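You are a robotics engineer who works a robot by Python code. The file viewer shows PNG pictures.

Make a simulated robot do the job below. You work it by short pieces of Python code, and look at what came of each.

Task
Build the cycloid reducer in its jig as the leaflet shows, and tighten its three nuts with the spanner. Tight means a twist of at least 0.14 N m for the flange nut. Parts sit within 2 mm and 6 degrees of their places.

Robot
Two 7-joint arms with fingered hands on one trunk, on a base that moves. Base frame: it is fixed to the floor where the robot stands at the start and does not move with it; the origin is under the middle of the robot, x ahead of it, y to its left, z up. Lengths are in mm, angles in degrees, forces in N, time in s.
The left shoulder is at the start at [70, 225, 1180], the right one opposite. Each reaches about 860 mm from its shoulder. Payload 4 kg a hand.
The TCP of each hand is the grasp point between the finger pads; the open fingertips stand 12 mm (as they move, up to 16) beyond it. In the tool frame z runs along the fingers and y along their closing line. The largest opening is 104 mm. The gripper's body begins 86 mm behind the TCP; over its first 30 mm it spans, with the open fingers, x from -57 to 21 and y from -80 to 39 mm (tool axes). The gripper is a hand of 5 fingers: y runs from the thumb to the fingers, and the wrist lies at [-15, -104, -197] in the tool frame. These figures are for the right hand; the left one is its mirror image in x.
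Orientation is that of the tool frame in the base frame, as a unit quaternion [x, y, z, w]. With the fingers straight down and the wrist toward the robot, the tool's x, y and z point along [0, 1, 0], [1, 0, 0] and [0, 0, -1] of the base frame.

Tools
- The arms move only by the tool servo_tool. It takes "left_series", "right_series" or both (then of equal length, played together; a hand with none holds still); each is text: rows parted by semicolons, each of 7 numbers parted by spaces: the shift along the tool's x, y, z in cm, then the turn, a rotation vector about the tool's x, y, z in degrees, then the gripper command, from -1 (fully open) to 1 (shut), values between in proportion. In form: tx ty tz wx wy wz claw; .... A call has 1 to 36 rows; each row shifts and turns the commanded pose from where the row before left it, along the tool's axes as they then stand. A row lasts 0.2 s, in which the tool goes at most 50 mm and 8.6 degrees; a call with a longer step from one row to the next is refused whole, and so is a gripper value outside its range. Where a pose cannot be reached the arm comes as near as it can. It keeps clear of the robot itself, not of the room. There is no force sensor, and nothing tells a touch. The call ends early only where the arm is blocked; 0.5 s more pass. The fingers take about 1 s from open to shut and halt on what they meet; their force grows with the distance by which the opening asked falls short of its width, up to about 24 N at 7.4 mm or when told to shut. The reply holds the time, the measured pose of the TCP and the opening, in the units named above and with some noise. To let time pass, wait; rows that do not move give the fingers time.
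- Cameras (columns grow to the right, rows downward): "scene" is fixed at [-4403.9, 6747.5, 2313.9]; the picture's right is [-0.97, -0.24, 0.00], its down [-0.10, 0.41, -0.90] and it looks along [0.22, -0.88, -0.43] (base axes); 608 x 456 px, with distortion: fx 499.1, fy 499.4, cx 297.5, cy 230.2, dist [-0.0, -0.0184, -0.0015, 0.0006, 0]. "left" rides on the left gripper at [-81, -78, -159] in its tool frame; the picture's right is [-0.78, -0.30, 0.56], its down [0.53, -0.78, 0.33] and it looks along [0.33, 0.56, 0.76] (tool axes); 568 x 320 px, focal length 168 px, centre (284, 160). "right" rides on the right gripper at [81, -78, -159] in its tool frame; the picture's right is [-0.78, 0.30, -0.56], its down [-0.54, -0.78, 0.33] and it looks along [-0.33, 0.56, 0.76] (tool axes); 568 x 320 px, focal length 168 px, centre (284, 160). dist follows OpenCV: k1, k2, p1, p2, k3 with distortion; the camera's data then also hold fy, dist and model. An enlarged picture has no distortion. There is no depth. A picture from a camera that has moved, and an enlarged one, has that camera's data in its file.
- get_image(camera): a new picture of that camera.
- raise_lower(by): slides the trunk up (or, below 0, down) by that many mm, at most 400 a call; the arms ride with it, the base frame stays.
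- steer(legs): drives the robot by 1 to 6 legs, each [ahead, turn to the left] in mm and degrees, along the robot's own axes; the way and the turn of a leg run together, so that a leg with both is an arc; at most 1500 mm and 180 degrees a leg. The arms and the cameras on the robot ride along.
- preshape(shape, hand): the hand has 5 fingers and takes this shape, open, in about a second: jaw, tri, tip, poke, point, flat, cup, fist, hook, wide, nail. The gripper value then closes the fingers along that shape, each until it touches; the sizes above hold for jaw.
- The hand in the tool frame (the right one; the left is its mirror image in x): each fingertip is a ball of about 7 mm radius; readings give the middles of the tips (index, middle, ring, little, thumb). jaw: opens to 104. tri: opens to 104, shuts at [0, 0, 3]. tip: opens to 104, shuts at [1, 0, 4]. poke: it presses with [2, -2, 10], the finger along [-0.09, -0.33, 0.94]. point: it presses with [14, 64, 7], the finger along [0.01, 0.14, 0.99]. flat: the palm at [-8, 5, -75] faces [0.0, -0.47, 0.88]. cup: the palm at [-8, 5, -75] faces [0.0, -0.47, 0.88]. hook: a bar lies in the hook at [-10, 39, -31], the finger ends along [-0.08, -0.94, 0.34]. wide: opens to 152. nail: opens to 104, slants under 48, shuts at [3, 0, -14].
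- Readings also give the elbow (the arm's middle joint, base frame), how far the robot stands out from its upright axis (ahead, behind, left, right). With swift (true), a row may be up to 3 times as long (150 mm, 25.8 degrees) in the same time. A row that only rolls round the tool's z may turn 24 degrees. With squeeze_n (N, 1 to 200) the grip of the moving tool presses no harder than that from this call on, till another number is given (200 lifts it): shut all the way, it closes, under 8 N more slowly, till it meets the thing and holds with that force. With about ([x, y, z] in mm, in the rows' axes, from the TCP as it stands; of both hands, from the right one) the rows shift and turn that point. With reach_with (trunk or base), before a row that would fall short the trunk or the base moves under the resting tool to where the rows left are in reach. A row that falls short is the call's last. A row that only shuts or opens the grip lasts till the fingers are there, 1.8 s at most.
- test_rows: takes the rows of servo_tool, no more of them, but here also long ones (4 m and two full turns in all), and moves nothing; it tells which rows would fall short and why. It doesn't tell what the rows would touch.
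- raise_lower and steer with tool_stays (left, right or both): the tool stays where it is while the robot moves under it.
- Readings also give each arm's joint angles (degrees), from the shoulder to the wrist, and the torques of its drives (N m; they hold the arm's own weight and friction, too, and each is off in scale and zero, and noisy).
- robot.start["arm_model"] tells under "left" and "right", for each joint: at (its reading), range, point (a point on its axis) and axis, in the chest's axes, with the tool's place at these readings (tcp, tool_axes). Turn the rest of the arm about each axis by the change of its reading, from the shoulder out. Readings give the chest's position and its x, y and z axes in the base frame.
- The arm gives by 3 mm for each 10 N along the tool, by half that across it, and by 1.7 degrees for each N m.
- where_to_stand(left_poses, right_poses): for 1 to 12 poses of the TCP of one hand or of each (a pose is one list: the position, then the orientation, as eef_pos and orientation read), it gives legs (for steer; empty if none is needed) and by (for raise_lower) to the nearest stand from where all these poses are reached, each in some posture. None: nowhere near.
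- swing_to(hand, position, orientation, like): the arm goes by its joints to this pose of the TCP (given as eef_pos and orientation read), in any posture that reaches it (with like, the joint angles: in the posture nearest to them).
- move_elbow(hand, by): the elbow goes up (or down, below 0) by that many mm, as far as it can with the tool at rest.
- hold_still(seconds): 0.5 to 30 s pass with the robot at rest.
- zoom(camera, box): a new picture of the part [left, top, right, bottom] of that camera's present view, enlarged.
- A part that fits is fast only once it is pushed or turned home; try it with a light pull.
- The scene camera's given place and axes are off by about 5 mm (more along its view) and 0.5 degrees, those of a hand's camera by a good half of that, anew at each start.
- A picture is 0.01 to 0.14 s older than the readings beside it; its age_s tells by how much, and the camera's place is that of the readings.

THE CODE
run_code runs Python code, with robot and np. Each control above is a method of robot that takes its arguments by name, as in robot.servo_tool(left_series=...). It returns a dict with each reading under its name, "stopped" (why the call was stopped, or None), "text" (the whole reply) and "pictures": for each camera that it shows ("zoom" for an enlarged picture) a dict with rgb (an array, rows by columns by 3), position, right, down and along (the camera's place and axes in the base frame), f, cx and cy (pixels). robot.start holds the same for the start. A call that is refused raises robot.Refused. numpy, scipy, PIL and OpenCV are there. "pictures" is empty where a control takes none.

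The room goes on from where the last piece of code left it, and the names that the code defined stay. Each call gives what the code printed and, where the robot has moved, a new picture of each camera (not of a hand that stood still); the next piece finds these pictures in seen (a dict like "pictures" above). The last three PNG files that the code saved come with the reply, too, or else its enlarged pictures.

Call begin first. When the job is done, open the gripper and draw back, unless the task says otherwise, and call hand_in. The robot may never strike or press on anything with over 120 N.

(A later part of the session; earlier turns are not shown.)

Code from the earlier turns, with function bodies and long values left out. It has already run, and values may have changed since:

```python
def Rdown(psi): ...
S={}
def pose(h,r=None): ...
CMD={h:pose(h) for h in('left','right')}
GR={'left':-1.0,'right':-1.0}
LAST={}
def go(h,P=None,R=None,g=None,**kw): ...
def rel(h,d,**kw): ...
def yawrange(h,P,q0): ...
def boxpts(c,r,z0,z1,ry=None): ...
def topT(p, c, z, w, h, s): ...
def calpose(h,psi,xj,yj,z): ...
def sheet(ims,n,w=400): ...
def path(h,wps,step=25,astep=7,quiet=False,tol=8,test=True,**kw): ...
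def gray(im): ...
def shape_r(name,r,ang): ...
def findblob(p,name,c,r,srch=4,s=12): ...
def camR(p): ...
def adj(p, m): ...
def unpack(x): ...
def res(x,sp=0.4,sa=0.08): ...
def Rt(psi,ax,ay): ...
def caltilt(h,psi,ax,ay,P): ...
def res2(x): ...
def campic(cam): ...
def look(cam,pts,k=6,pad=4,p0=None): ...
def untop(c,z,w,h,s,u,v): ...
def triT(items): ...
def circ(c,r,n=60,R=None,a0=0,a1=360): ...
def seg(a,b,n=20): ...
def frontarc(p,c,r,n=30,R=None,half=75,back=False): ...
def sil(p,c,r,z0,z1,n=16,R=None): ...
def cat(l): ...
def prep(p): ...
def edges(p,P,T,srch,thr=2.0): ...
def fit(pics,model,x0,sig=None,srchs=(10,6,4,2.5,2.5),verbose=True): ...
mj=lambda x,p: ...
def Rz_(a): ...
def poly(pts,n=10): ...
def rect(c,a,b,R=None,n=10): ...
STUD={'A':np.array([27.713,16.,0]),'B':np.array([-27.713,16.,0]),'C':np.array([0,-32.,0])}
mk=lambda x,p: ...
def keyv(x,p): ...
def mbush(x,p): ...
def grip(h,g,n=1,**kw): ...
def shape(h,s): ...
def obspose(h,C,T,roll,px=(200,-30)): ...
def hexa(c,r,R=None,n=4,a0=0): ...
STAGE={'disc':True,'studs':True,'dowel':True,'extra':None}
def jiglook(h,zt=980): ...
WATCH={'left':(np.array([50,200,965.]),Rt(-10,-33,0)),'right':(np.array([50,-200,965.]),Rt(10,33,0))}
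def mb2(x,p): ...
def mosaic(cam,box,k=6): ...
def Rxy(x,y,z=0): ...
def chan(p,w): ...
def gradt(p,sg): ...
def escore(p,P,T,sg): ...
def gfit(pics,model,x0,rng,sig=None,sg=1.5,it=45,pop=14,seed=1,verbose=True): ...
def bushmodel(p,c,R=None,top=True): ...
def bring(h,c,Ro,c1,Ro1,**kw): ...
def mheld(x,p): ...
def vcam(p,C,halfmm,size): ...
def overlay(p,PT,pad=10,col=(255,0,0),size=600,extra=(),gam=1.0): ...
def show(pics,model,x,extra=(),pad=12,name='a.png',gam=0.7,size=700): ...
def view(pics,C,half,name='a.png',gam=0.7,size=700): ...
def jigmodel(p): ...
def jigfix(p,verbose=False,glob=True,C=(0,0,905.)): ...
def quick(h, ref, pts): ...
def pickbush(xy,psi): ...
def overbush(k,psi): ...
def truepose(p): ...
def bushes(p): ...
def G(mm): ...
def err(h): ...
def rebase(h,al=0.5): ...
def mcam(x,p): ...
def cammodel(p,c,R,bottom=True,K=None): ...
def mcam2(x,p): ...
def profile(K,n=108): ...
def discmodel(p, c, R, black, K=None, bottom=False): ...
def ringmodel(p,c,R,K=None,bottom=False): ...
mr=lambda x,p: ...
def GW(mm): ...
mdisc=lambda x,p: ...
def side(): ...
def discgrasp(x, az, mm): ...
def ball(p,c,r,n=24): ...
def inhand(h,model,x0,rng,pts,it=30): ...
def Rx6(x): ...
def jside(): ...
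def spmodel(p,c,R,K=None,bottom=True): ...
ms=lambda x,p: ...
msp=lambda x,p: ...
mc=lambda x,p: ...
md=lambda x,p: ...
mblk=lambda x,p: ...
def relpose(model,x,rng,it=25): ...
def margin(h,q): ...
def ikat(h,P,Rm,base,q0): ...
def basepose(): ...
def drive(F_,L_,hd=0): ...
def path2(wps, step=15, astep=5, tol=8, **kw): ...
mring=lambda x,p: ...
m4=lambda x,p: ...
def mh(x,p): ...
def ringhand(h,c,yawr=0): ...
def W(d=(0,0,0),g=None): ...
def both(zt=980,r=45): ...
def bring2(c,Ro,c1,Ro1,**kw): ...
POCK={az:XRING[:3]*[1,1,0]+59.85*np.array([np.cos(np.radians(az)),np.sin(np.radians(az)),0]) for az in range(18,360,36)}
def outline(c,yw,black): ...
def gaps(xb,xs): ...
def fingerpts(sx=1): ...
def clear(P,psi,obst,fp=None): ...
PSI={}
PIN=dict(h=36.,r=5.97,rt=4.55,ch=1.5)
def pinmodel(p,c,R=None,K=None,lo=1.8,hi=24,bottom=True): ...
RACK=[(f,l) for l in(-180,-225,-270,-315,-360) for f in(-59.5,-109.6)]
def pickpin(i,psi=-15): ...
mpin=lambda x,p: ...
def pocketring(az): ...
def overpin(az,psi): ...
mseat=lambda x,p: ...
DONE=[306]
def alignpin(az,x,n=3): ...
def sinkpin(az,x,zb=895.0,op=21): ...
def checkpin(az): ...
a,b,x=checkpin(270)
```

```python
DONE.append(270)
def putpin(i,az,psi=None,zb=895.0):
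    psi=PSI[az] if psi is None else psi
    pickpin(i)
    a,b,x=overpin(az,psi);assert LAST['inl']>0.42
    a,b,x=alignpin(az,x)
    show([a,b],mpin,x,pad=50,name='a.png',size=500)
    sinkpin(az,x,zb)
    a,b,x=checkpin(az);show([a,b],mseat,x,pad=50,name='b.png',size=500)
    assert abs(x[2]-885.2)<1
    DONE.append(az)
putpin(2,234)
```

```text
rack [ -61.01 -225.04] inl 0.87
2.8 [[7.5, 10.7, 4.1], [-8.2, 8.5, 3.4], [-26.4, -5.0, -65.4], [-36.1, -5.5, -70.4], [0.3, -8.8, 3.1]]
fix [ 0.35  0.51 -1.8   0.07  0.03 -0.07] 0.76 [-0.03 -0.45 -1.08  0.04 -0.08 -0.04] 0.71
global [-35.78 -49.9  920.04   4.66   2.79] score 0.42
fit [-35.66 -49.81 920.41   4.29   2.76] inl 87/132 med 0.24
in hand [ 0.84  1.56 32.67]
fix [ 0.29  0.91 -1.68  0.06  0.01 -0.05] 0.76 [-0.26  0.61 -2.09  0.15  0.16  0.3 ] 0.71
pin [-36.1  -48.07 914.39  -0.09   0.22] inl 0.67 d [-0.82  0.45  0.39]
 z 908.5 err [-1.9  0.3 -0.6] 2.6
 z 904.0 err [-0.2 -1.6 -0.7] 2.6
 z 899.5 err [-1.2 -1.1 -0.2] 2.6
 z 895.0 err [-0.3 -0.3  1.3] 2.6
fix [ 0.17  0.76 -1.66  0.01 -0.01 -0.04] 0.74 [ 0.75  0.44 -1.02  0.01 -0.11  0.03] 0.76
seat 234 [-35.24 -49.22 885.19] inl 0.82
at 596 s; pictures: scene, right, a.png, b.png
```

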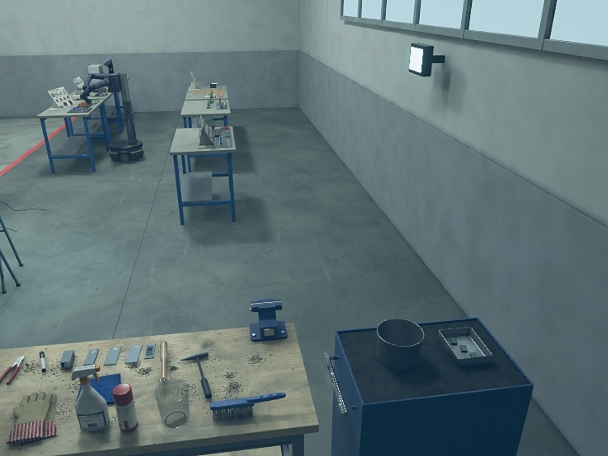

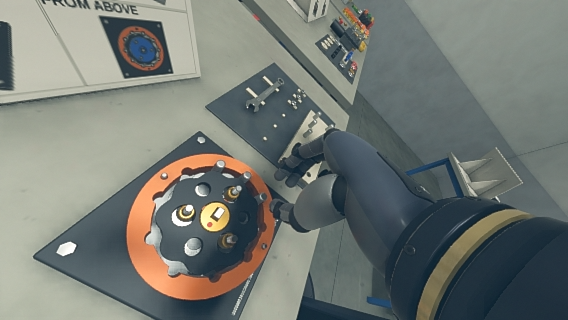

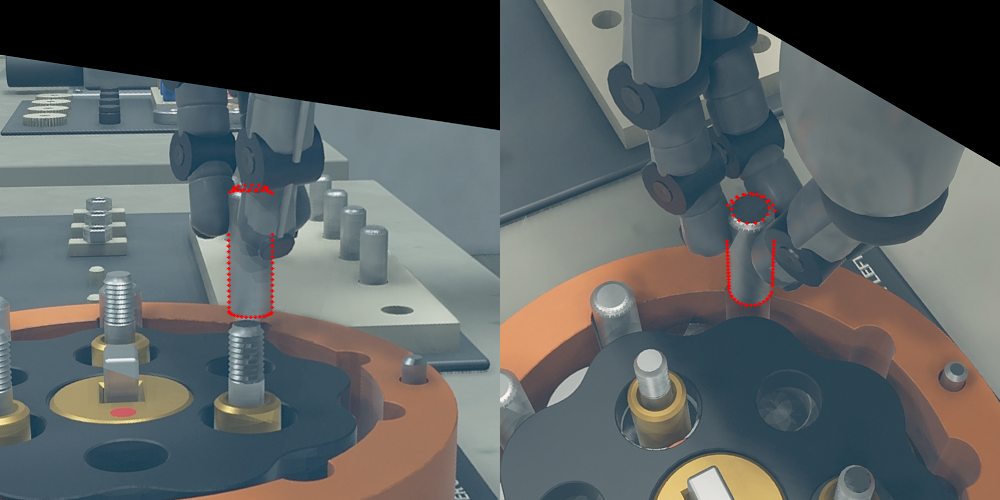

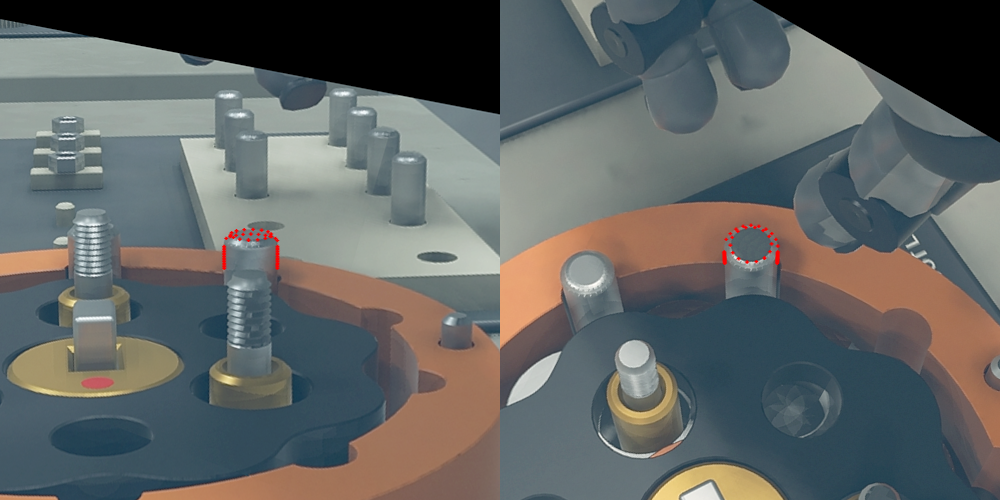

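```python
def pickpin(i,psi=-15):
    xy=np.array(RACK[i]);Rm=Rdown(psi);P0=CMD['right'][0]
    path('right',[([P0[0],P0[1],max(965,P0[2])],CMD['right'][1],GR['right']),([*xy,965],Rm,G(28)),([*xy,922],Rm,G(28))],quiet=True);rebase('right')
    b=look('right',boxpts(xy,16,875,905))
    m=lambda x,p:pinmodel(p,[x[0],x[1],900.2-PIN['h']],lo=13,hi=33,bottom=False)
    x=gfit([b],m,xy,[4,4],it=12,verbose=False);Pt,Rt_=truepose(b);print('rack',x,'inl %.2f'%LAST['inl']);assert LAST['inl']>0.5
    d=np.array([x[0],x[1],898.3])-Rt_@[0.3,1.5,0]-Pt;P=CMD['right'][0]+d
    path('right',[(P+[0,0,13],Rm,G(27)),(P,Rm,G(27))],step=6,quiet=True)
    for mm in(18,13):grip('right',G(mm))
    grip('right',1,2,squeeze_n=8)
    rel('right',[0,0,18],step=5,quiet=True);rel('right',[0,0,62],quiet=True);ft=np.array(S['right_fingertips']);gap=ft[:2,1].mean()-ft[4,1];print('gap %.1f'%gap)
    assert gap>16.5
ob=[(np.array(s,float),4,931.8) for s in STUD] if not isinstance(STUD,dict) else [(np.array(s,float),4,931.8) for s in STUD.values()]
for az in(162,198,342,18,54,126,90):
    o2=ob+[(POCK[k],6,921.2) for k in POCK if k!=az]
    print(az,[(psi,round(clear(POCK[az]+[0,0,929]-Rdown(psi)@[.3,1.5,0],psi,o2),1)) for psi in range(-90,60,10)])
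```

```text
162 [(-90, np.float64(8.1)), (-80, np.float64(6.1)), (-70, np.float64(5.1)), (-60, np.float64(4.2)), (-50, np.float64(1.0)), (-40, np.float64(-2.5)), (-30, np.float64(-4.8)), (-20, np.float64(-4.7)), (-10, np.float64(-2.4)), (0, np.float64(-2.6)), (10, np.float64(-5.5)), (20, np.float64(-6.0)), (30, np.float64(-3.6)), (40, np.float64(0.1)), (50, np.float64(3.4))]
198 [(-90, np.float64(3.9)), (-80, np.float64(4.6)), (-70, np.float64(6.0)), (-60, np.float64(7.2)), (-50, np.float64(7.2)), (-40, np.float64(5.6)), (-30, np.float64(5.0)), (-20, np.float64(5.5)), (-10, np.float64(6.9)), (0, np.float64(8.8)), (10, np.float64(11.2)), (20, np.float64(9.3)), (30, np.float64(8.1)), (40, np.float64(8.5)), (50, np.float64(6.8))]
342 [(-90, np.float64(3.9)), (-80, np.float64(4.6)), (-70, np.float64(6.2)), (-60, np.float64(8.3)), (-50, np.float64(7.5)), (-40, np.float64(8.5)), (-30, np.float64(10.8)), (-20, np.float64(14.3)), (-10, np.float64(18.3)), (0, np.float64(15.2)), (10, np.float64(12.1)), (20, np.float64(9.1)), (30, np.float64(6.6)), (40, np.float64(4.8)), (50, np.float64(4.0))]
18 [(-90, np.float64(8.1)), (-80, np.float64(6.1)), (-70, np.float64(5.1)), (-60, np.float64(4.1)), (-50, np.float64(4.0)), (-40, np.float64(5.1)), (-30, np.float64(3.5)), (-20, np.float64(-0.5)), (-10, np.float64(-4.0)), (0, np.float64(-6.1)), (10, np.float64(-5.9)), (20, np.float64(-3.3)), (30, np.float64(0.3)), (40, np.float64(4.4)), (50, np.float64(8.1))]
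54 [(-90, np.float64(-2.8)), (-80, np.float64(-3.2)), (-70, np.float64(-1.2)), (-60, np.float64(2.1)), (-50, np.float64(5.8)), (-40, np.float64(5.6)), (-30, np.float64(4.6)), (-20, np.float64(3.9)), (-10, np.float64(4.3)), (0, np.float64(5.8)), (10, np.float64(8.0)), (20, np.float64(10.8)), (30, np.float64(11.0)), (40, np.float64(7.1)), (50, np.float64(3.2))]
126 [(-90, np.float64(-1.7)), (-80, np.float64(0.6)), (-70, np.float64(-1.4)), (-60, np.float64(-3.2)), (-50, np.float64(-2.6)), (-40, np.float64(0.0)), (-30, np.float64(3.7)), (-20, np.float64(6.6)), (-10, np.float64(5.7)), (0, np.float64(5.9)), (10, np.float64(6.9)), (20, np.float64(7.6)), (30, np.float64(5.8)), (40, np.float64(4.8)), (50, np.float64(4.0))]
90 [(-90, np.float64(13.3)), (-80, np.float64(11.2)), (-70, np.float64(8.9)), (-60, np.float64(7.2)), (-50, np.float64(6.0)), (-40, np.float64(5.7)), (-30, np.float64(6.4)), (-20, np.float64(8.0)), (-10, np.float64(6.4)), (0, np.float64(5.2)), (10, np.float64(4.2)), (20, np.float64(4.0)), (30, np.float64(4.8)), (40, np.float64(6.6)), (50, np.float64(9.1))]
at 596 s; pictures: none, as the robot has not moved
```

```python
putpin(3,162,-75,zb=896)
putpin(4,198,0)
```

```text
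rack [-109.48 -224.4 ] inl 0.85
gap 18.9
fix [ 0.74  0.82 -1.29 -0.01  0.02 -0.05] 0.70 [-0.12  1.02 -0.47  0.05  0.11 -0.  ] 0.73
global [-56.89  19.28 917.5    4.45   0.44] score 0.41
fit [-56.98  19.16 917.44   4.29   0.74] inl 90/132 med 0.40
in hand [ 0.31  1.12 35.27]
fix [ 0.27  0.78 -1.8   0.    0.03 -0.06] 0.70 [-0.2  -0.07 -1.    0.12 -0.17  0.04] 0.72
pin [-59.02  19.49 915.25   1.74   4.01] inl 0.72 d [-2.    1.09  1.25]
fix [ 0.22  0.86 -1.8   0.05  0.02 -0.03] 0.67 [-0.65  0.03  0.49  0.01  0.27 -0.01] 0.72
pin [-55.56  18.87 914.71   0.97  -1.73] inl 0.64 d [1.46 0.47 0.71]
fix [ 0.18  1.36 -1.46  0.02  0.11 -0.05] 0.67 [ 0.44 -0.09 -0.28  0.19 -0.34  0.02] 0.69
pin [-57.62  18.81 913.95   0.09   0.11] inl 0.64 d [-0.6   0.42 -0.05]
 z 908.5 err [-0.2 -0.6 -0.1] 4.7
 z 904.0 err [-0.3  0.6  0.1] 5.6
 z 899.5 err [-0.2 -1.   0.2] 5.6
 z 896.0 err [ 1.1  0.5 -0.6] 4.6
fix [ 0.43  1.07 -0.2  -0.03  0.03 -0.05] 0.70 [ 1.45  1.26  0.04  0.17 -0.21 -0.03] 0.81
seat 162 [-57.5   17.86 885.19] inl 0.73
rack [ -60.8  -270.44] inl 0.81
gap 17.9
fix [-0.3   0.27 -0.68  0.02  0.04  0.05] 0.72 [-1.06  1.1  -0.7   0.01  0.   -0.03] 0.71
global [-57.68 -19.32 918.95   0.17   6.49] score 0.47
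fit [-57.62 -19.39 919.07  -0.16   6.1 ] inl 97/132 med 0.27
in hand [-0.12  0.49 34.38]
fix [-0.31 -0.12 -0.58  0.02  0.03  0.05] 0.70 [ 0.78 -0.9  -0.31 -0.05  0.18  0.03] 0.74
pin [-56.69 -18.11 914.17  -0.18   0.02] inl 0.70 d [0.33 0.49 0.17]
 z 908.5 err [ 0.3  0.9 -0.5] 7.3
 z 904.0 err [-0.7  1.6 -0.3] 7.3
 z 899.5 err [-1.7  1.5 -0.2] 7.3
 z 895.0 err [-1.5  2.2  0.2] 7.3
fix [-0.68  0.1  -0.39  0.01 -0.    0.05] 0.72 [-0.51  0.32 -0.33  0.04  0.09  0.07] 0.75
seat 198 [-56.78 -18.75 885.18] inl 0.80
at 643 s; pictures: scene, right, a.png, b.png
```

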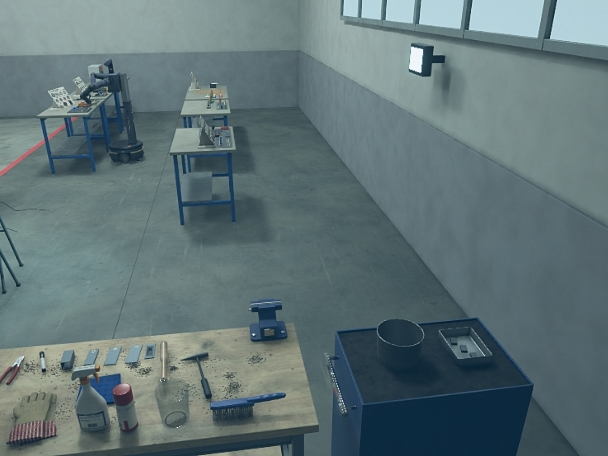

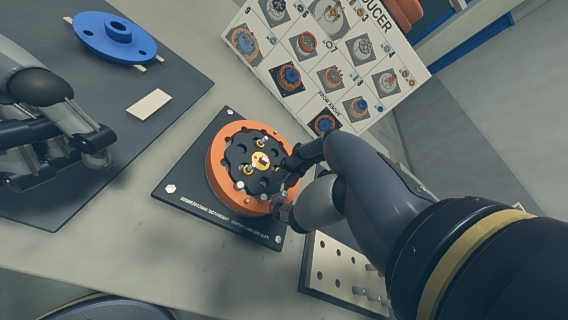

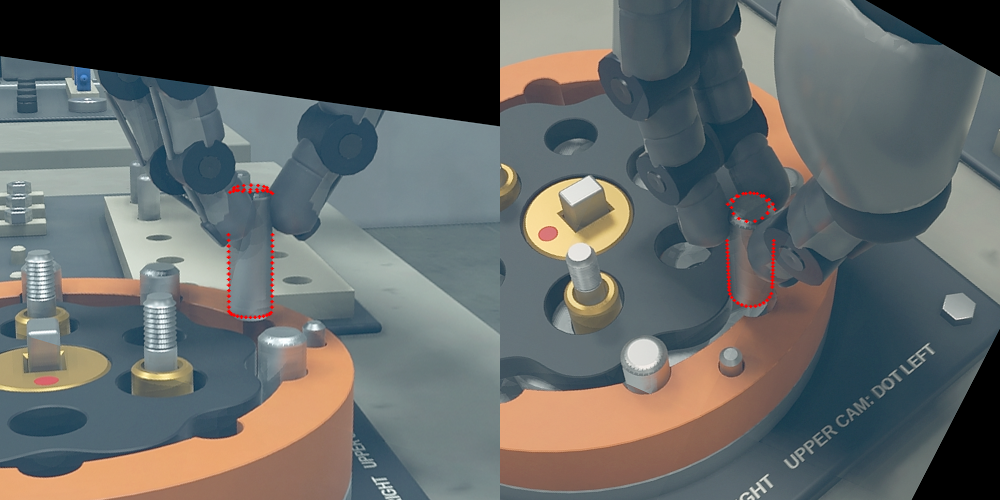

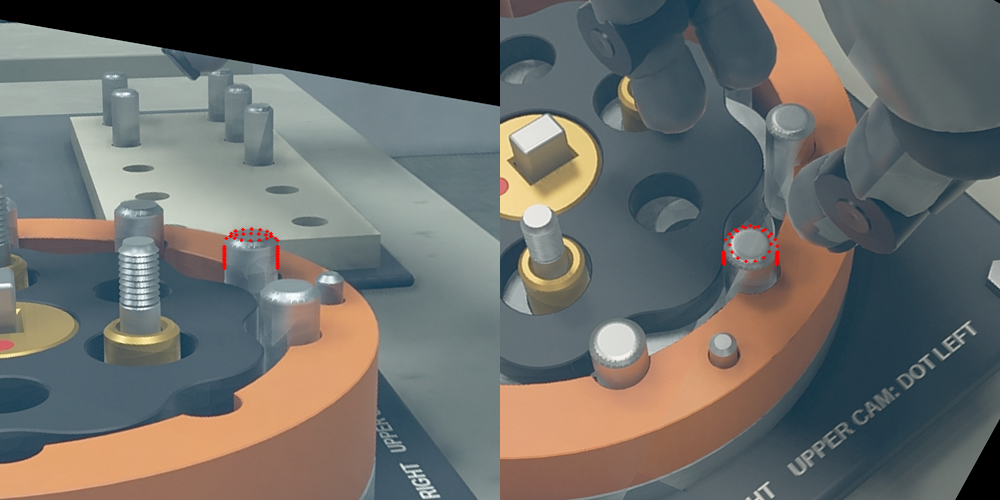

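```python
putpin(5,342,-15)
putpin(6,18,-45)
Pl,Rl=pose('left');print(Pl,Rl,'wrist',Pl+Rl@[15,-104,-197],'cam',Pl+Rl@[-81,-78,-159])
box=np.array([[xx,yy,zz] for xx in np.linspace(-28,58,5) for yy in np.linspace(-60,41,5) for zz in np.linspace(-129,-12,6)])
X=Pl+box@Rl.T;print(X.min(0),X.max(0))
for az,psi in((54,15),(126,-18),(90,-20)):
    Rm=Rdown(psi);P=POCK[az]+[0,0,929]
    print(az,'cam',(P+Rm@[81,-78,-159]).round(),np.linalg.norm(X-(P+Rm@[81,-78,-159]),axis=1).min().round(),'thumb',np.linalg.norm(X-(P+Rm@[0,-60,-60]),axis=1).min().round())
```

```text
rack [-111.48 -270.48] inl 0.90
gap 18.4
fix [-0.28  0.24 -0.79  0.07  0.07  0.03] 0.69 [ 0.6  -0.26  0.84 -0.07 -0.02 -0.01] 0.58
global [ 57.5  -18.91 917.7   -0.6    3.41] score 0.52
fit [ 57.47 -18.96 917.8   -0.67   3.38] inl 95/132 med 0.17
in hand [-0.65  0.66 33.07]
fix [ 1.83  1.04 -1.26  0.12  0.03  0.02] 0.69 [-0.48  0.05 -1.13 -0.09 -0.06 -0.02] 0.57
pin [ 55.06 -18.86 914.79  -0.09   2.13] inl 0.73 d [-1.76 -0.26  0.79]
fix [ 1.85  1.24 -1.31  0.12  0.03  0.03] 0.68 [-0.27  0.65 -0.86  0.21  0.07 -0.03] 0.56
pin [ 56.05 -18.8  913.93   0.23   0.22] inl 0.75 d [-0.77 -0.21 -0.07]
 z 908.5 err [-0.6 -0.1  1.7] 1.8
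 z 904.0 err [ 0.  -2.5  1.1] 0.6
 z 899.5 err [ 0.8 -0.6  0.6] 1.2
 z 895.0 err [ 0.  -0.3  0.9] 1.4
fix [ 1.73  1.01 -1.1   0.09  0.02  0.01] 0.69 [-1.32  1.06 -0.53  0.05 -0.24 -0.02] 0.62
seat 342 [ 56.28 -18.47 885.17] inl 0.94
rack [ -60.66 -316.06] inl 0.90
gap 16.9
fix [ 1.98  0.64 -1.34  0.07  0.    0.06] 0.66 [-1.24 -1.22 -0.34 -0.01  0.01  0.39] 0.57
global [ 57.59  18.54 919.07   0.94   4.61] score 0.46
fit [ 57.62  18.61 919.12   0.82   4.25] inl 91/132 med 0.25
in hand [ 1.38  0.34 33.88]
fix [ 1.85  1.34 -1.13  0.1   0.02  0.05] 0.65 [ 1.29 -0.61 -0.21  0.01 -0.07  0.11] 0.55
pin [ 58.05  19.66 914.69   2.08  -0.61] inl 0.73 d [1.23 1.27 0.69]
fix [ 1.9   1.37 -0.96  0.07 -0.01  0.07] 0.65 [ 0.32 -0.56 -0.49  0.05 -0.03  0.03] 0.53
pin [ 56.18  19.09 913.92  -0.27   0.85] inl 0.69 d [-0.65  0.69 -0.08]
 z 908.5 err [ 0.7  0.1 -1.3] 3.0
 z 904.0 err [-0.5  1.6  0.4] 3.0
 z 899.5 err [ 1.  -0.4 -0.4] 3.0
 z 895.0 err [ 0.1 -0.6 -0.4] 3.0
fix [ 1.49  0.94 -2.03  0.13  0.04  0.05] 0.68 [-0.45 -0.7  -1.34  0.02 -0.09  0.  ] 0.58
seat 18 [ 56.61  17.47 885.27] inl 0.81
[-125.41  118.12  964.6 ] [[-0.94 -0.31 -0.14]
 [ 0.15 -0.   -0.99]
 [ 0.31 -0.95  0.05]] wrist [ -79.53  315.25 1058.85] cam [  -2.78  263.58 1006.17]
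[-191.08  125.86  910.99] [ -62.38  254.26 1039.  ]
54 cam [ -61.  106. 1088.] 80.0 thumb 111.0
126 cam [ -84.  149. 1088.] 71.0 thumb 59.0
90 cam [ -46.  163. 1088.] 83.0 thumb 55.0
at 692 s; pictures: scene, right, a.png, b.png
```

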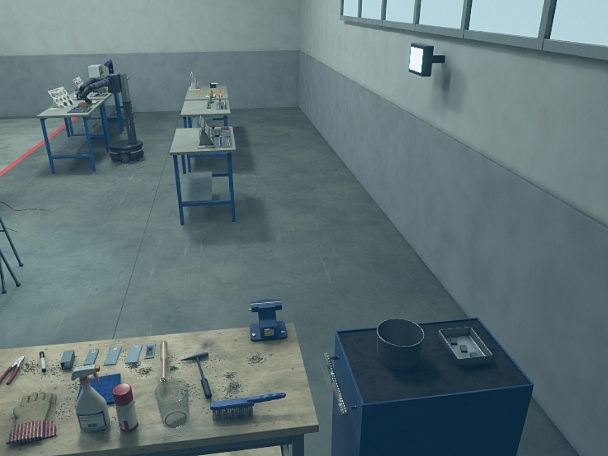

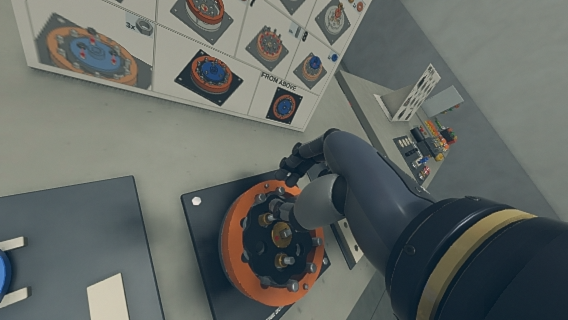

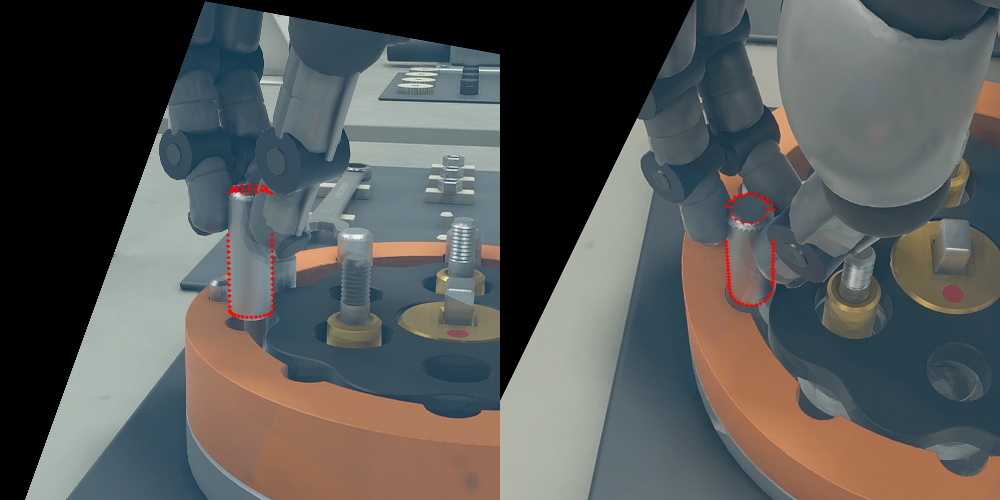

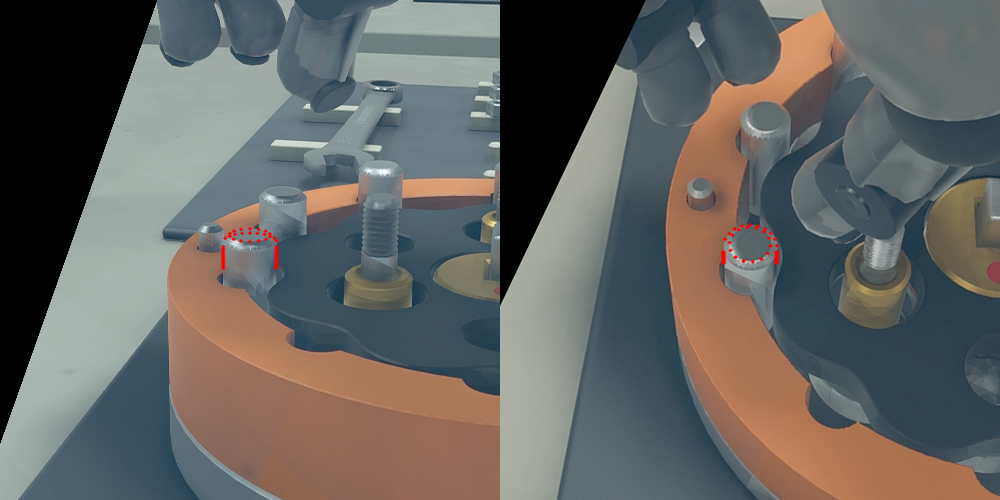

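```python
rel('left',[0,40,12],step=15)
def pickpin(i,psi=-15):
    xy=np.array(RACK[i]);Rm=Rdown(psi);P0=CMD['right'][0]
    path('right',[([P0[0],P0[1],max(965,P0[2])],CMD['right'][1],GR['right']),([*xy,965],Rm,G(28)),([*xy,922],Rm,G(28))],quiet=True);rebase('right')
    b=look('right',boxpts(xy,16,875,905))
    m=lambda x,p:pinmodel(p,[x[0],x[1],900.2-PIN['h']],lo=13,hi=33,bottom=False)
    x=gfit([b],m,xy,[4,4],it=12,verbose=False);Pt,Rt_=truepose(b);print('rack',x,'inl %.2f'%LAST['inl']);assert LAST['inl']>0.5
    d=np.array([x[0],x[1],898.3])-Rt_@[0.3,1.5,0]-Pt;P=CMD['right'][0]+d
    path('right',[(P+[0,0,13],Rm,G(27)),(P,Rm,G(27))],step=6,quiet=True)
    for mm in(18,13):grip('right',G(mm))
    grip('right',1,2,squeeze_n=8)
    rel('right',[0,0,18],step=5,quiet=True);rel('right',[0,0,62],quiet=True);ft=np.array(S['right_fingertips']);gap=ft[:2,1].mean()-ft[4,1];print('gap %.1f'%gap)
    assert gap>15.5
putpin(7,54,10)
```

```text
left P [-122.1  157.3  976.7] yaw -179.9 err [ 1.4  0.3 -2.4] [ 0.1 -0.2 -0.1] open 0.0 q [83, 66, -113, 102, 147, -60, 95]
rack [-108.74 -315.08] inl 0.83
gap 19.6
fix [ 1.35  0.96 -2.25  0.09  0.13 -0.05] 0.62 [-0.01 -0.42 -0.36  0.16 -0.05  0.06] 0.56
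global [ 34.38  47.2  918.87  -3.51   6.13] score 0.51
fit [ 34.2   47.23 918.93  -3.06   6.89] inl 98/132 med 0.24
in hand [-0.4  -0.25 33.61]
fix [ 1.26  1.32 -2.03  0.04  0.1   0.02] 0.62 [-1.07 -0.95  0.32 -0.11  0.06  0.05] 0.54
pin [ 34.95  47.8  914.88  -0.88  -0.23] inl 0.69 d [-0.13 -0.52  0.88]
 z 908.5 err [ 1.7 -0.4 -0.1] 5.3
 z 904.0 err [ 0.3 -0.4  1.2] 4.1
 z 899.5 err [-0.2 -0.9  0.8] 4.6
 z 895.0 err [ 1.7 -0.4  0.2] 4.0
fix [ 1.21  1.24 -2.01  0.04  0.08 -0.03] 0.65 [ 0.24 -0.35 -0.71  0.22 -0.16 -0.09] 0.54
seat 54 [ 34.46  48.23 885.21] inl 0.81
at 718 s; pictures: scene, right, left, a.png, b.png
```

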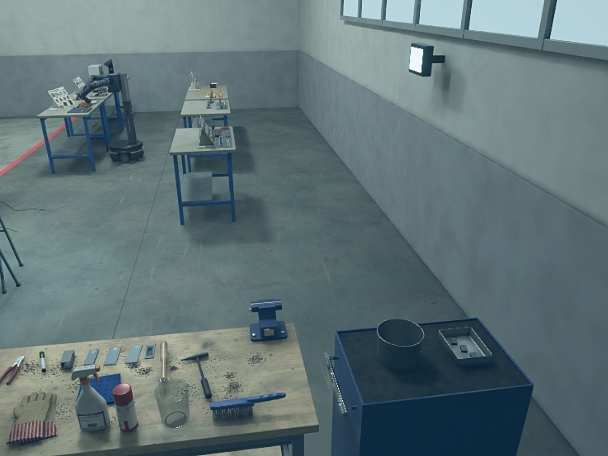

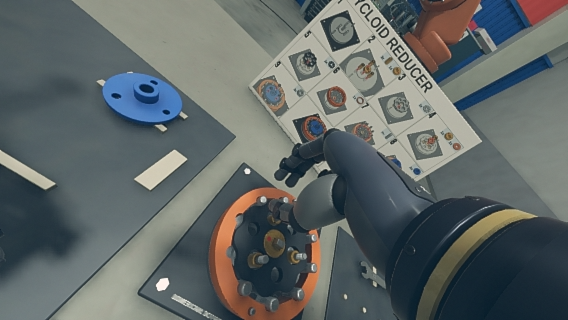

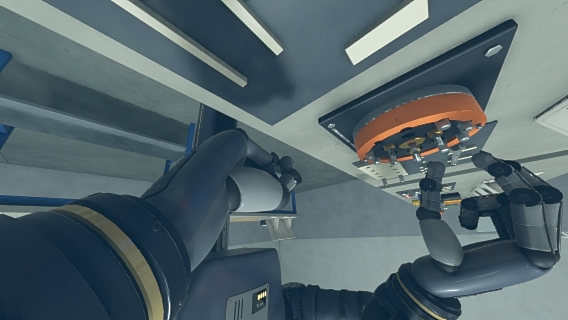

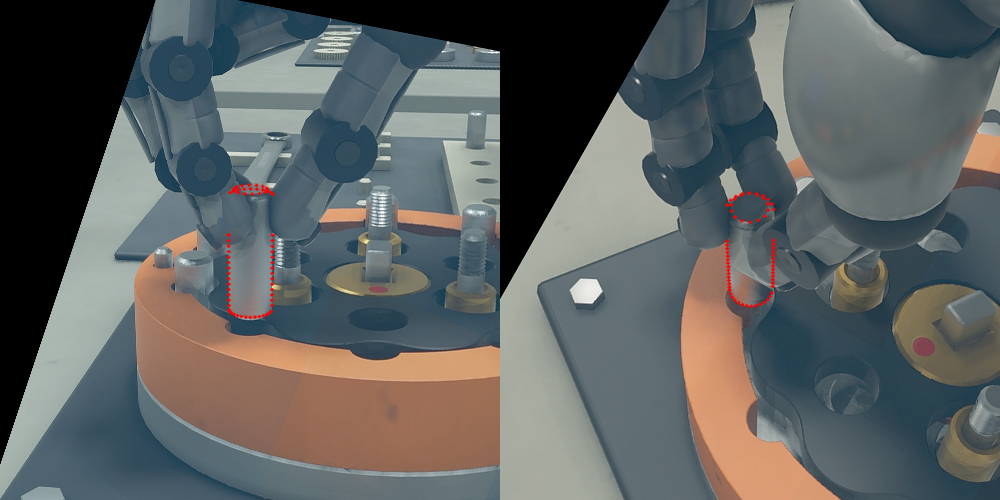

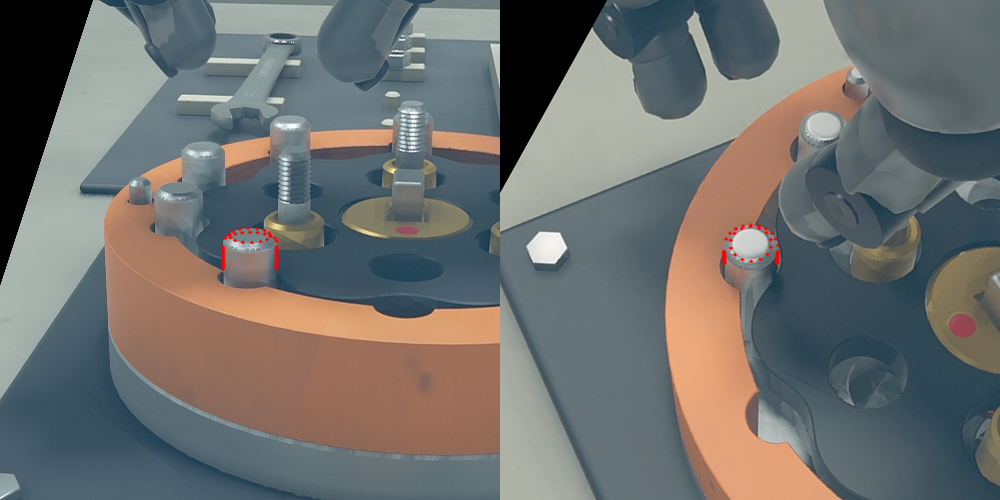

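```python
putpin(8,126,-15)
```

```text
rack [ -59.92 -360.03] inl 0.83
gap 17.5
fix [ 0.2   0.28 -0.34 -0.13  0.12 -0.16] 0.55 [ 0.87 -0.24  0.47  0.1   0.03 -0.05] 0.53
global [-33.74  49.16 918.61   0.88   0.81] score 0.53
fit [-33.76  48.97 918.7    0.47   0.76] inl 96/132 med 0.25
in hand [ 0.74  1.85 32.67]
fix [ 0.23 -0.18 -0.36 -0.12  0.03  0.01] 0.62 [ 0.65 -0.12 -0.52  0.11 -0.03 -0.09] 0.56
pin [-35.6   47.87 914.71  -0.43  -0.07] inl 0.70 d [-0.32 -0.45  0.71]
 z 908.5 err [ 0.7 -0.3 -1.1] 2.7
 z 904.0 err [ 0.6 -0.5  0.4] 3.8
 z 899.5 err [ 0.  -0.6 -0.7] 2.3
 z 895.0 err [ 1.5  0.5 -1.2] 2.3
fix [-0.05 -0.15 -0.08 -0.13  0.02  0.  ] 0.67 [-1.59 -1.   -0.11  0.06  0.01 -0.08] 0.51
seat 126 [-35.85  47.05 885.35] inl 0.88
at 744 s; pictures: scene, right, a.png, b.png
```

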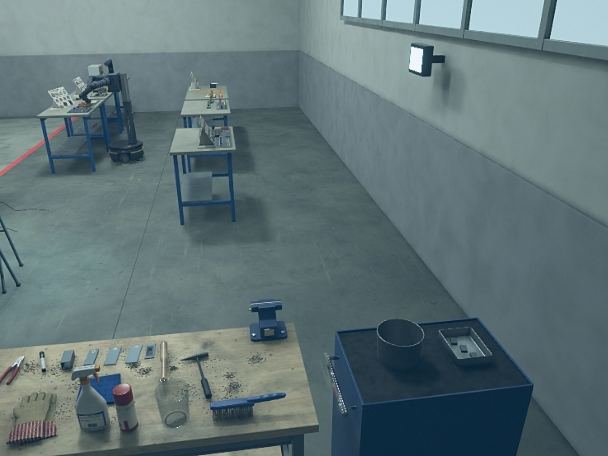

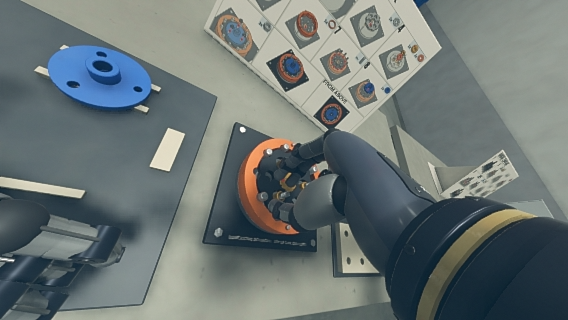

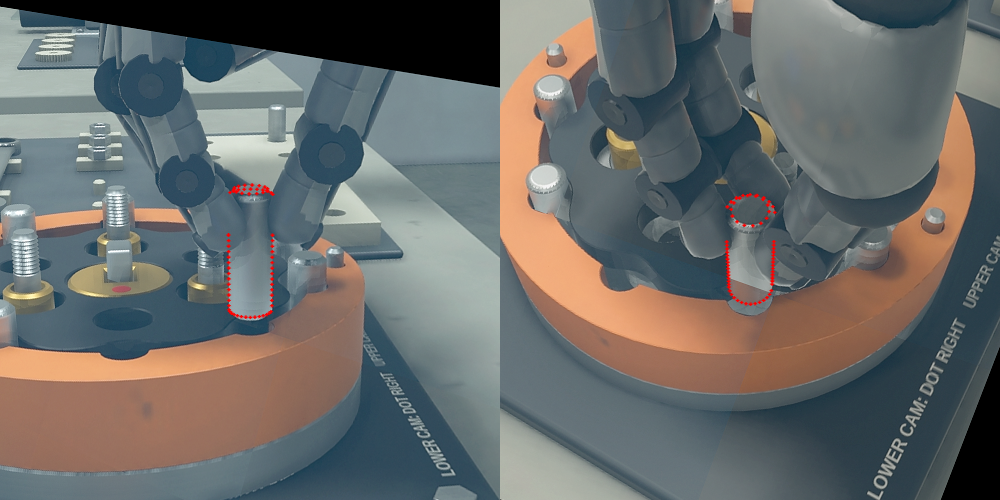

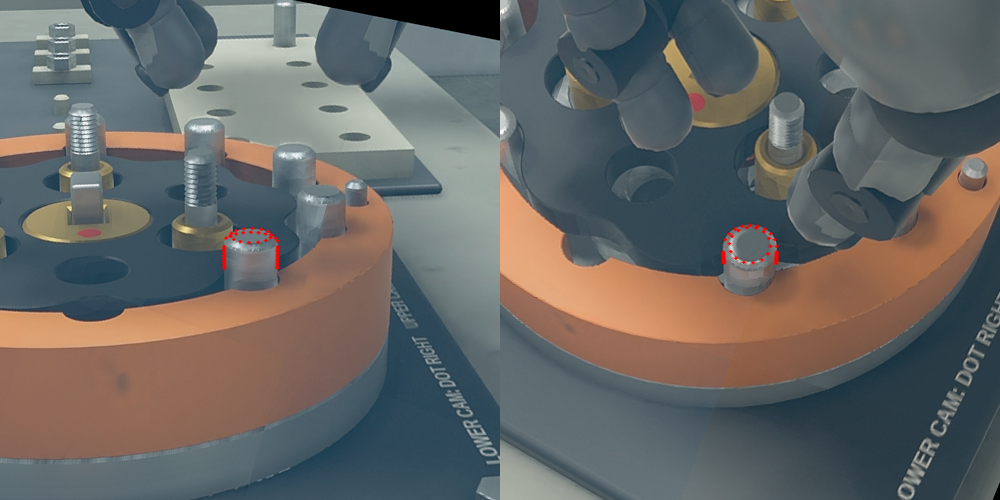

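```python
putpin(9,90,-20)
```

```text
rack [-110.61 -360.13] inl 0.88
gap 18.4
fix [ 0.11 -0.04 -0.36 -0.12  0.07 -0.05] 0.54 [ 1.39 -0.67  0.09  0.08  0.03 -0.02] 0.49
global [  1.93  60.02 918.68   2.39   4.89] score 0.52
fit [  1.79  60.38 918.87   2.8    5.35] inl 91/132 med 0.34
in hand [ 0.52 -0.37 34.29]
fix [ 1.92  0.34  0.06 -0.03 -0.12  0.04] 0.56 [-1.2  -1.13  0.9  -0.   -0.02 -0.05] 0.48
pin [ -1.51  59.55 914.46  -1.29  -0.71] inl 0.70 d [-1.41 -0.2   0.46]
fix [ 1.77  0.77  0.31 -0.02 -0.02 -0.2 ] 0.50 [ 0.62 -1.37 -0.26 -0.04 -0.08 -0.18] 0.48
pin [  0.03  58.58 914.02  -0.16   0.32] inl 0.79 d [ 0.13 -1.17  0.02]
 z 908.5 err [ 1.4 -1.2  1.1] 6.6
 z 904.0 err [ 1.2 -0.8  0.2] 7.2
 z 899.5 err [ 1.6  0.2 -0.3] 7.2
 z 895.0 err [ 1.5 -0.8  1.1] 7.2
fix [ 0.64  0.98 -1.33 -0.    0.04 -0.02] 0.65 [ 0.6  -0.05 -0.58  0.07  0.04 -0.15] 0.50
seat 90 [  0.06  59.77 885.39] inl 0.81
at 770 s; pictures: scene, right, a.png, b.png
```

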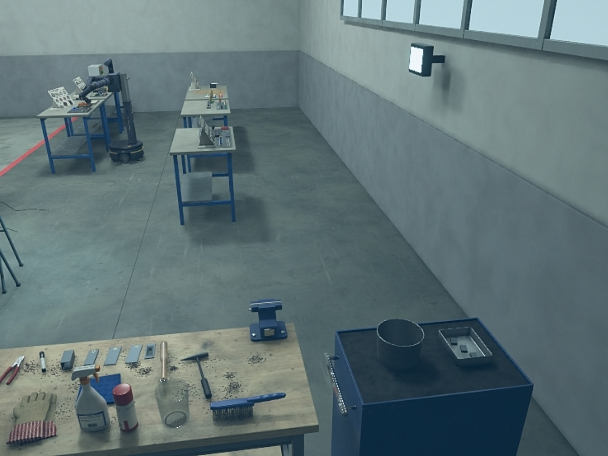

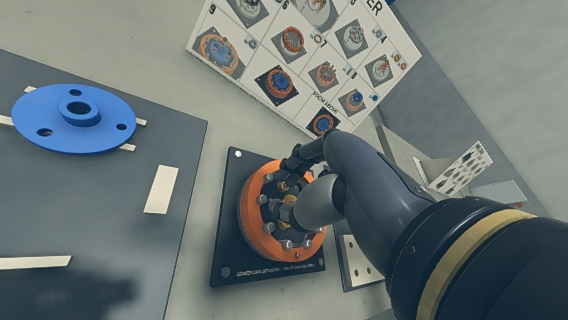

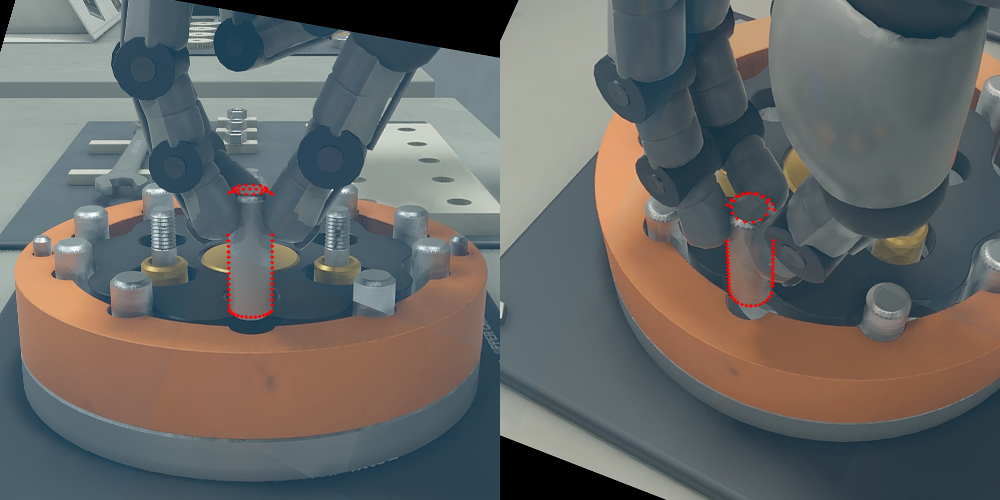

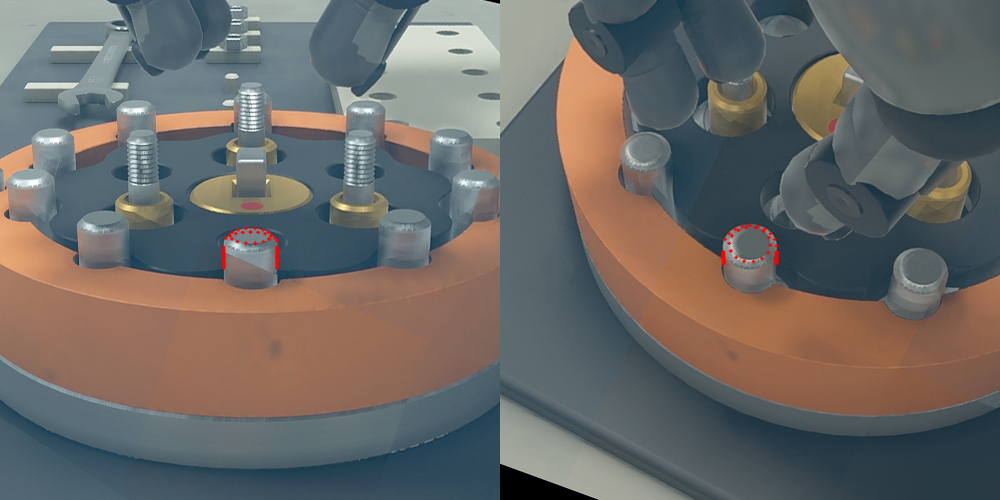

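```python
print(STAGE.keys())
go('right',[0,-112,975],-43)
a,b=both(935,70)
res={}
for az in sorted(POCK):
    x=gfit([a,b],mseat,[*POCK[az][:2],885.5],[2.5,2.5,2],it=12,verbose=False);res[az]=x
    nom=np.array([60*np.cos(np.radians(az)),60*np.sin(np.radians(az))])
    print(az,x.round(2),'d',(x[:2]-nom).round(2),'inl %.2f'%LAST['inl'])
view([b],[0,0,915],95,size=1000)
```

```text
dict_keys(['disc', 'studs', 'dowel', 'extra', 'bare', 'boss'])
right P [   0.4 -112.2  976.4] yaw -42.9 err [ 0.4 -0.2  1.4] [-0.1 -0.   0.1] open 20.4 q [88, 25, -101, 107, -125, 101, -55]
fix [ 1.2  -0.17 -0.83 -0.04  0.   -0.01] 0.62 [-0.31  0.83  0.53 -0.24 -0.1   0.04] 0.69
18 [ 56.38  17.57 885.23] d [-0.68 -0.97] inl 0.86
54 [ 34.33  48.49 885.33] d [-0.94 -0.05] inl 0.77
90 [  0.11  59.49 885.34] d [ 0.11 -0.51] inl 0.90
126 [-35.81  47.12 885.32] d [-0.54 -1.42] inl 0.79
162 [-57.48  17.96 883.53] d [-0.41 -0.58] inl 0.59
198 [-56.88 -18.81 883.29] d [ 0.18 -0.27] inl 0.72
234 [-35.29 -49.28 884.95] d [-0.03 -0.74] inl 0.90
270 [ -0.45 -59.13 885.44] d [-0.45  0.87] inl 0.75
306 [ 35.41 -48.84 885.23] d [ 0.15 -0.3 ] inl 0.81
342 [ 56.26 -18.41 885.24] d [-0.8   0.13] inl 0.88
at 772 s; pictures: scene, right, a.png
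```

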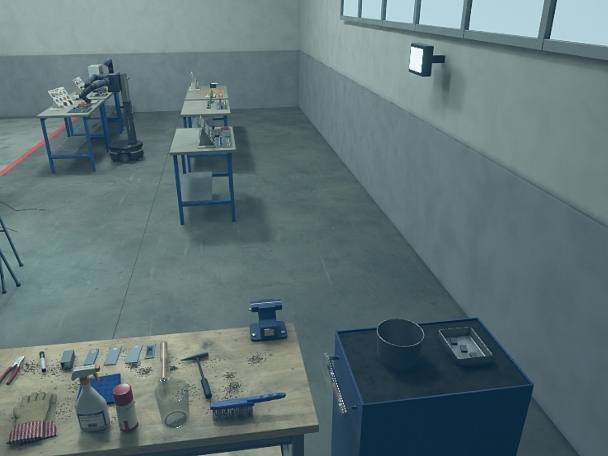

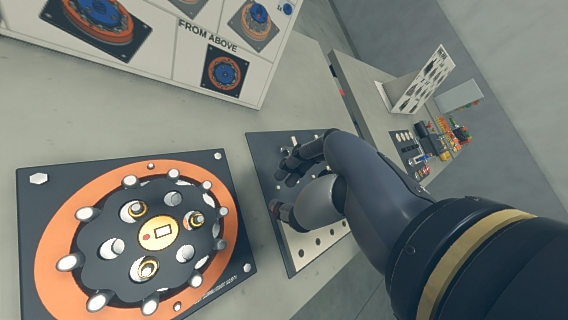

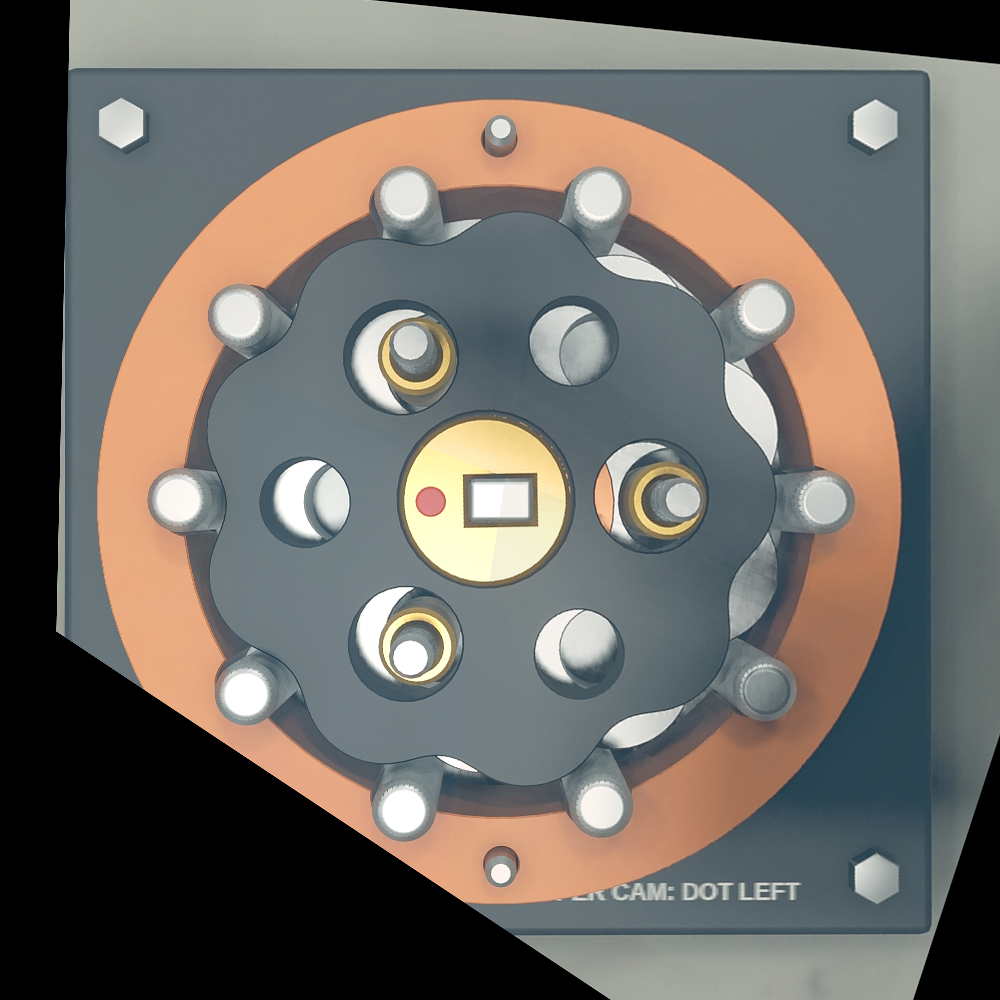

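```python
print(WATCH)
Pw,Rw=WATCH['left']
path('left',[(Pw+[0,90,60],Rw,GR['left'])])
shape('left','tip')
path('left',[([20,264.7,1010],Rdown(-60),G(50)),([75.5,264.7,945],Rdown(-60),G(50))])
shape('right','fist')
Pw,Rw=WATCH['right']
path('right',[([-30,-170,1010],CMD['right'][1],GR['right']),(Pw+[0,-90,60],Rw,GR['right']),(Pw,Rw,GR['right'])])
rebase('left');a=look('left',boxpts([75.5,264.7],50,865,900));b=look('right',boxpts([75.5,264.7],50,865,900))
view([a,b],[75.5,264.7,885],60)
```

```text
{'left': (array([-123.48,  116.98,  967.05]), array([[-0.94, -0.32, -0.14],
       [ 0.15, -0.  , -0.99],
       [ 0.31, -0.95,  0.05]])), 'right': (array([-124.77, -110.67,  962.6 ]), array([[ 0.94, -0.31, -0.14],
       [ 0.15, -0.01,  0.99],
       [-0.31, -0.95,  0.04]]))}
left P [-122.8  208.5 1025.7] yaw -179.9 err [ 0.7  1.6 -1.4] [ 0.1 -0.2 -0.1] open 0.0 q [87, 73, -110, 102, 146, -71, 97]
left P [ 77.3 265.  944. ] yaw -60.2 err [ 1.8  0.3 -1. ] [-0.  -0.  -0.2] open 50.2 q [77, 54, -90, 79, 111, -49, -47]
right P [-122.6 -111.7  962. ] yaw -179.6 err [ 2.1 -1.  -0.6] [ 0.1  0.1 -0.3] open 0.2 q [59, 60, -85, 103, -49, 60, -71]
at 787 s; pictures: scene, right, left, a.png
```

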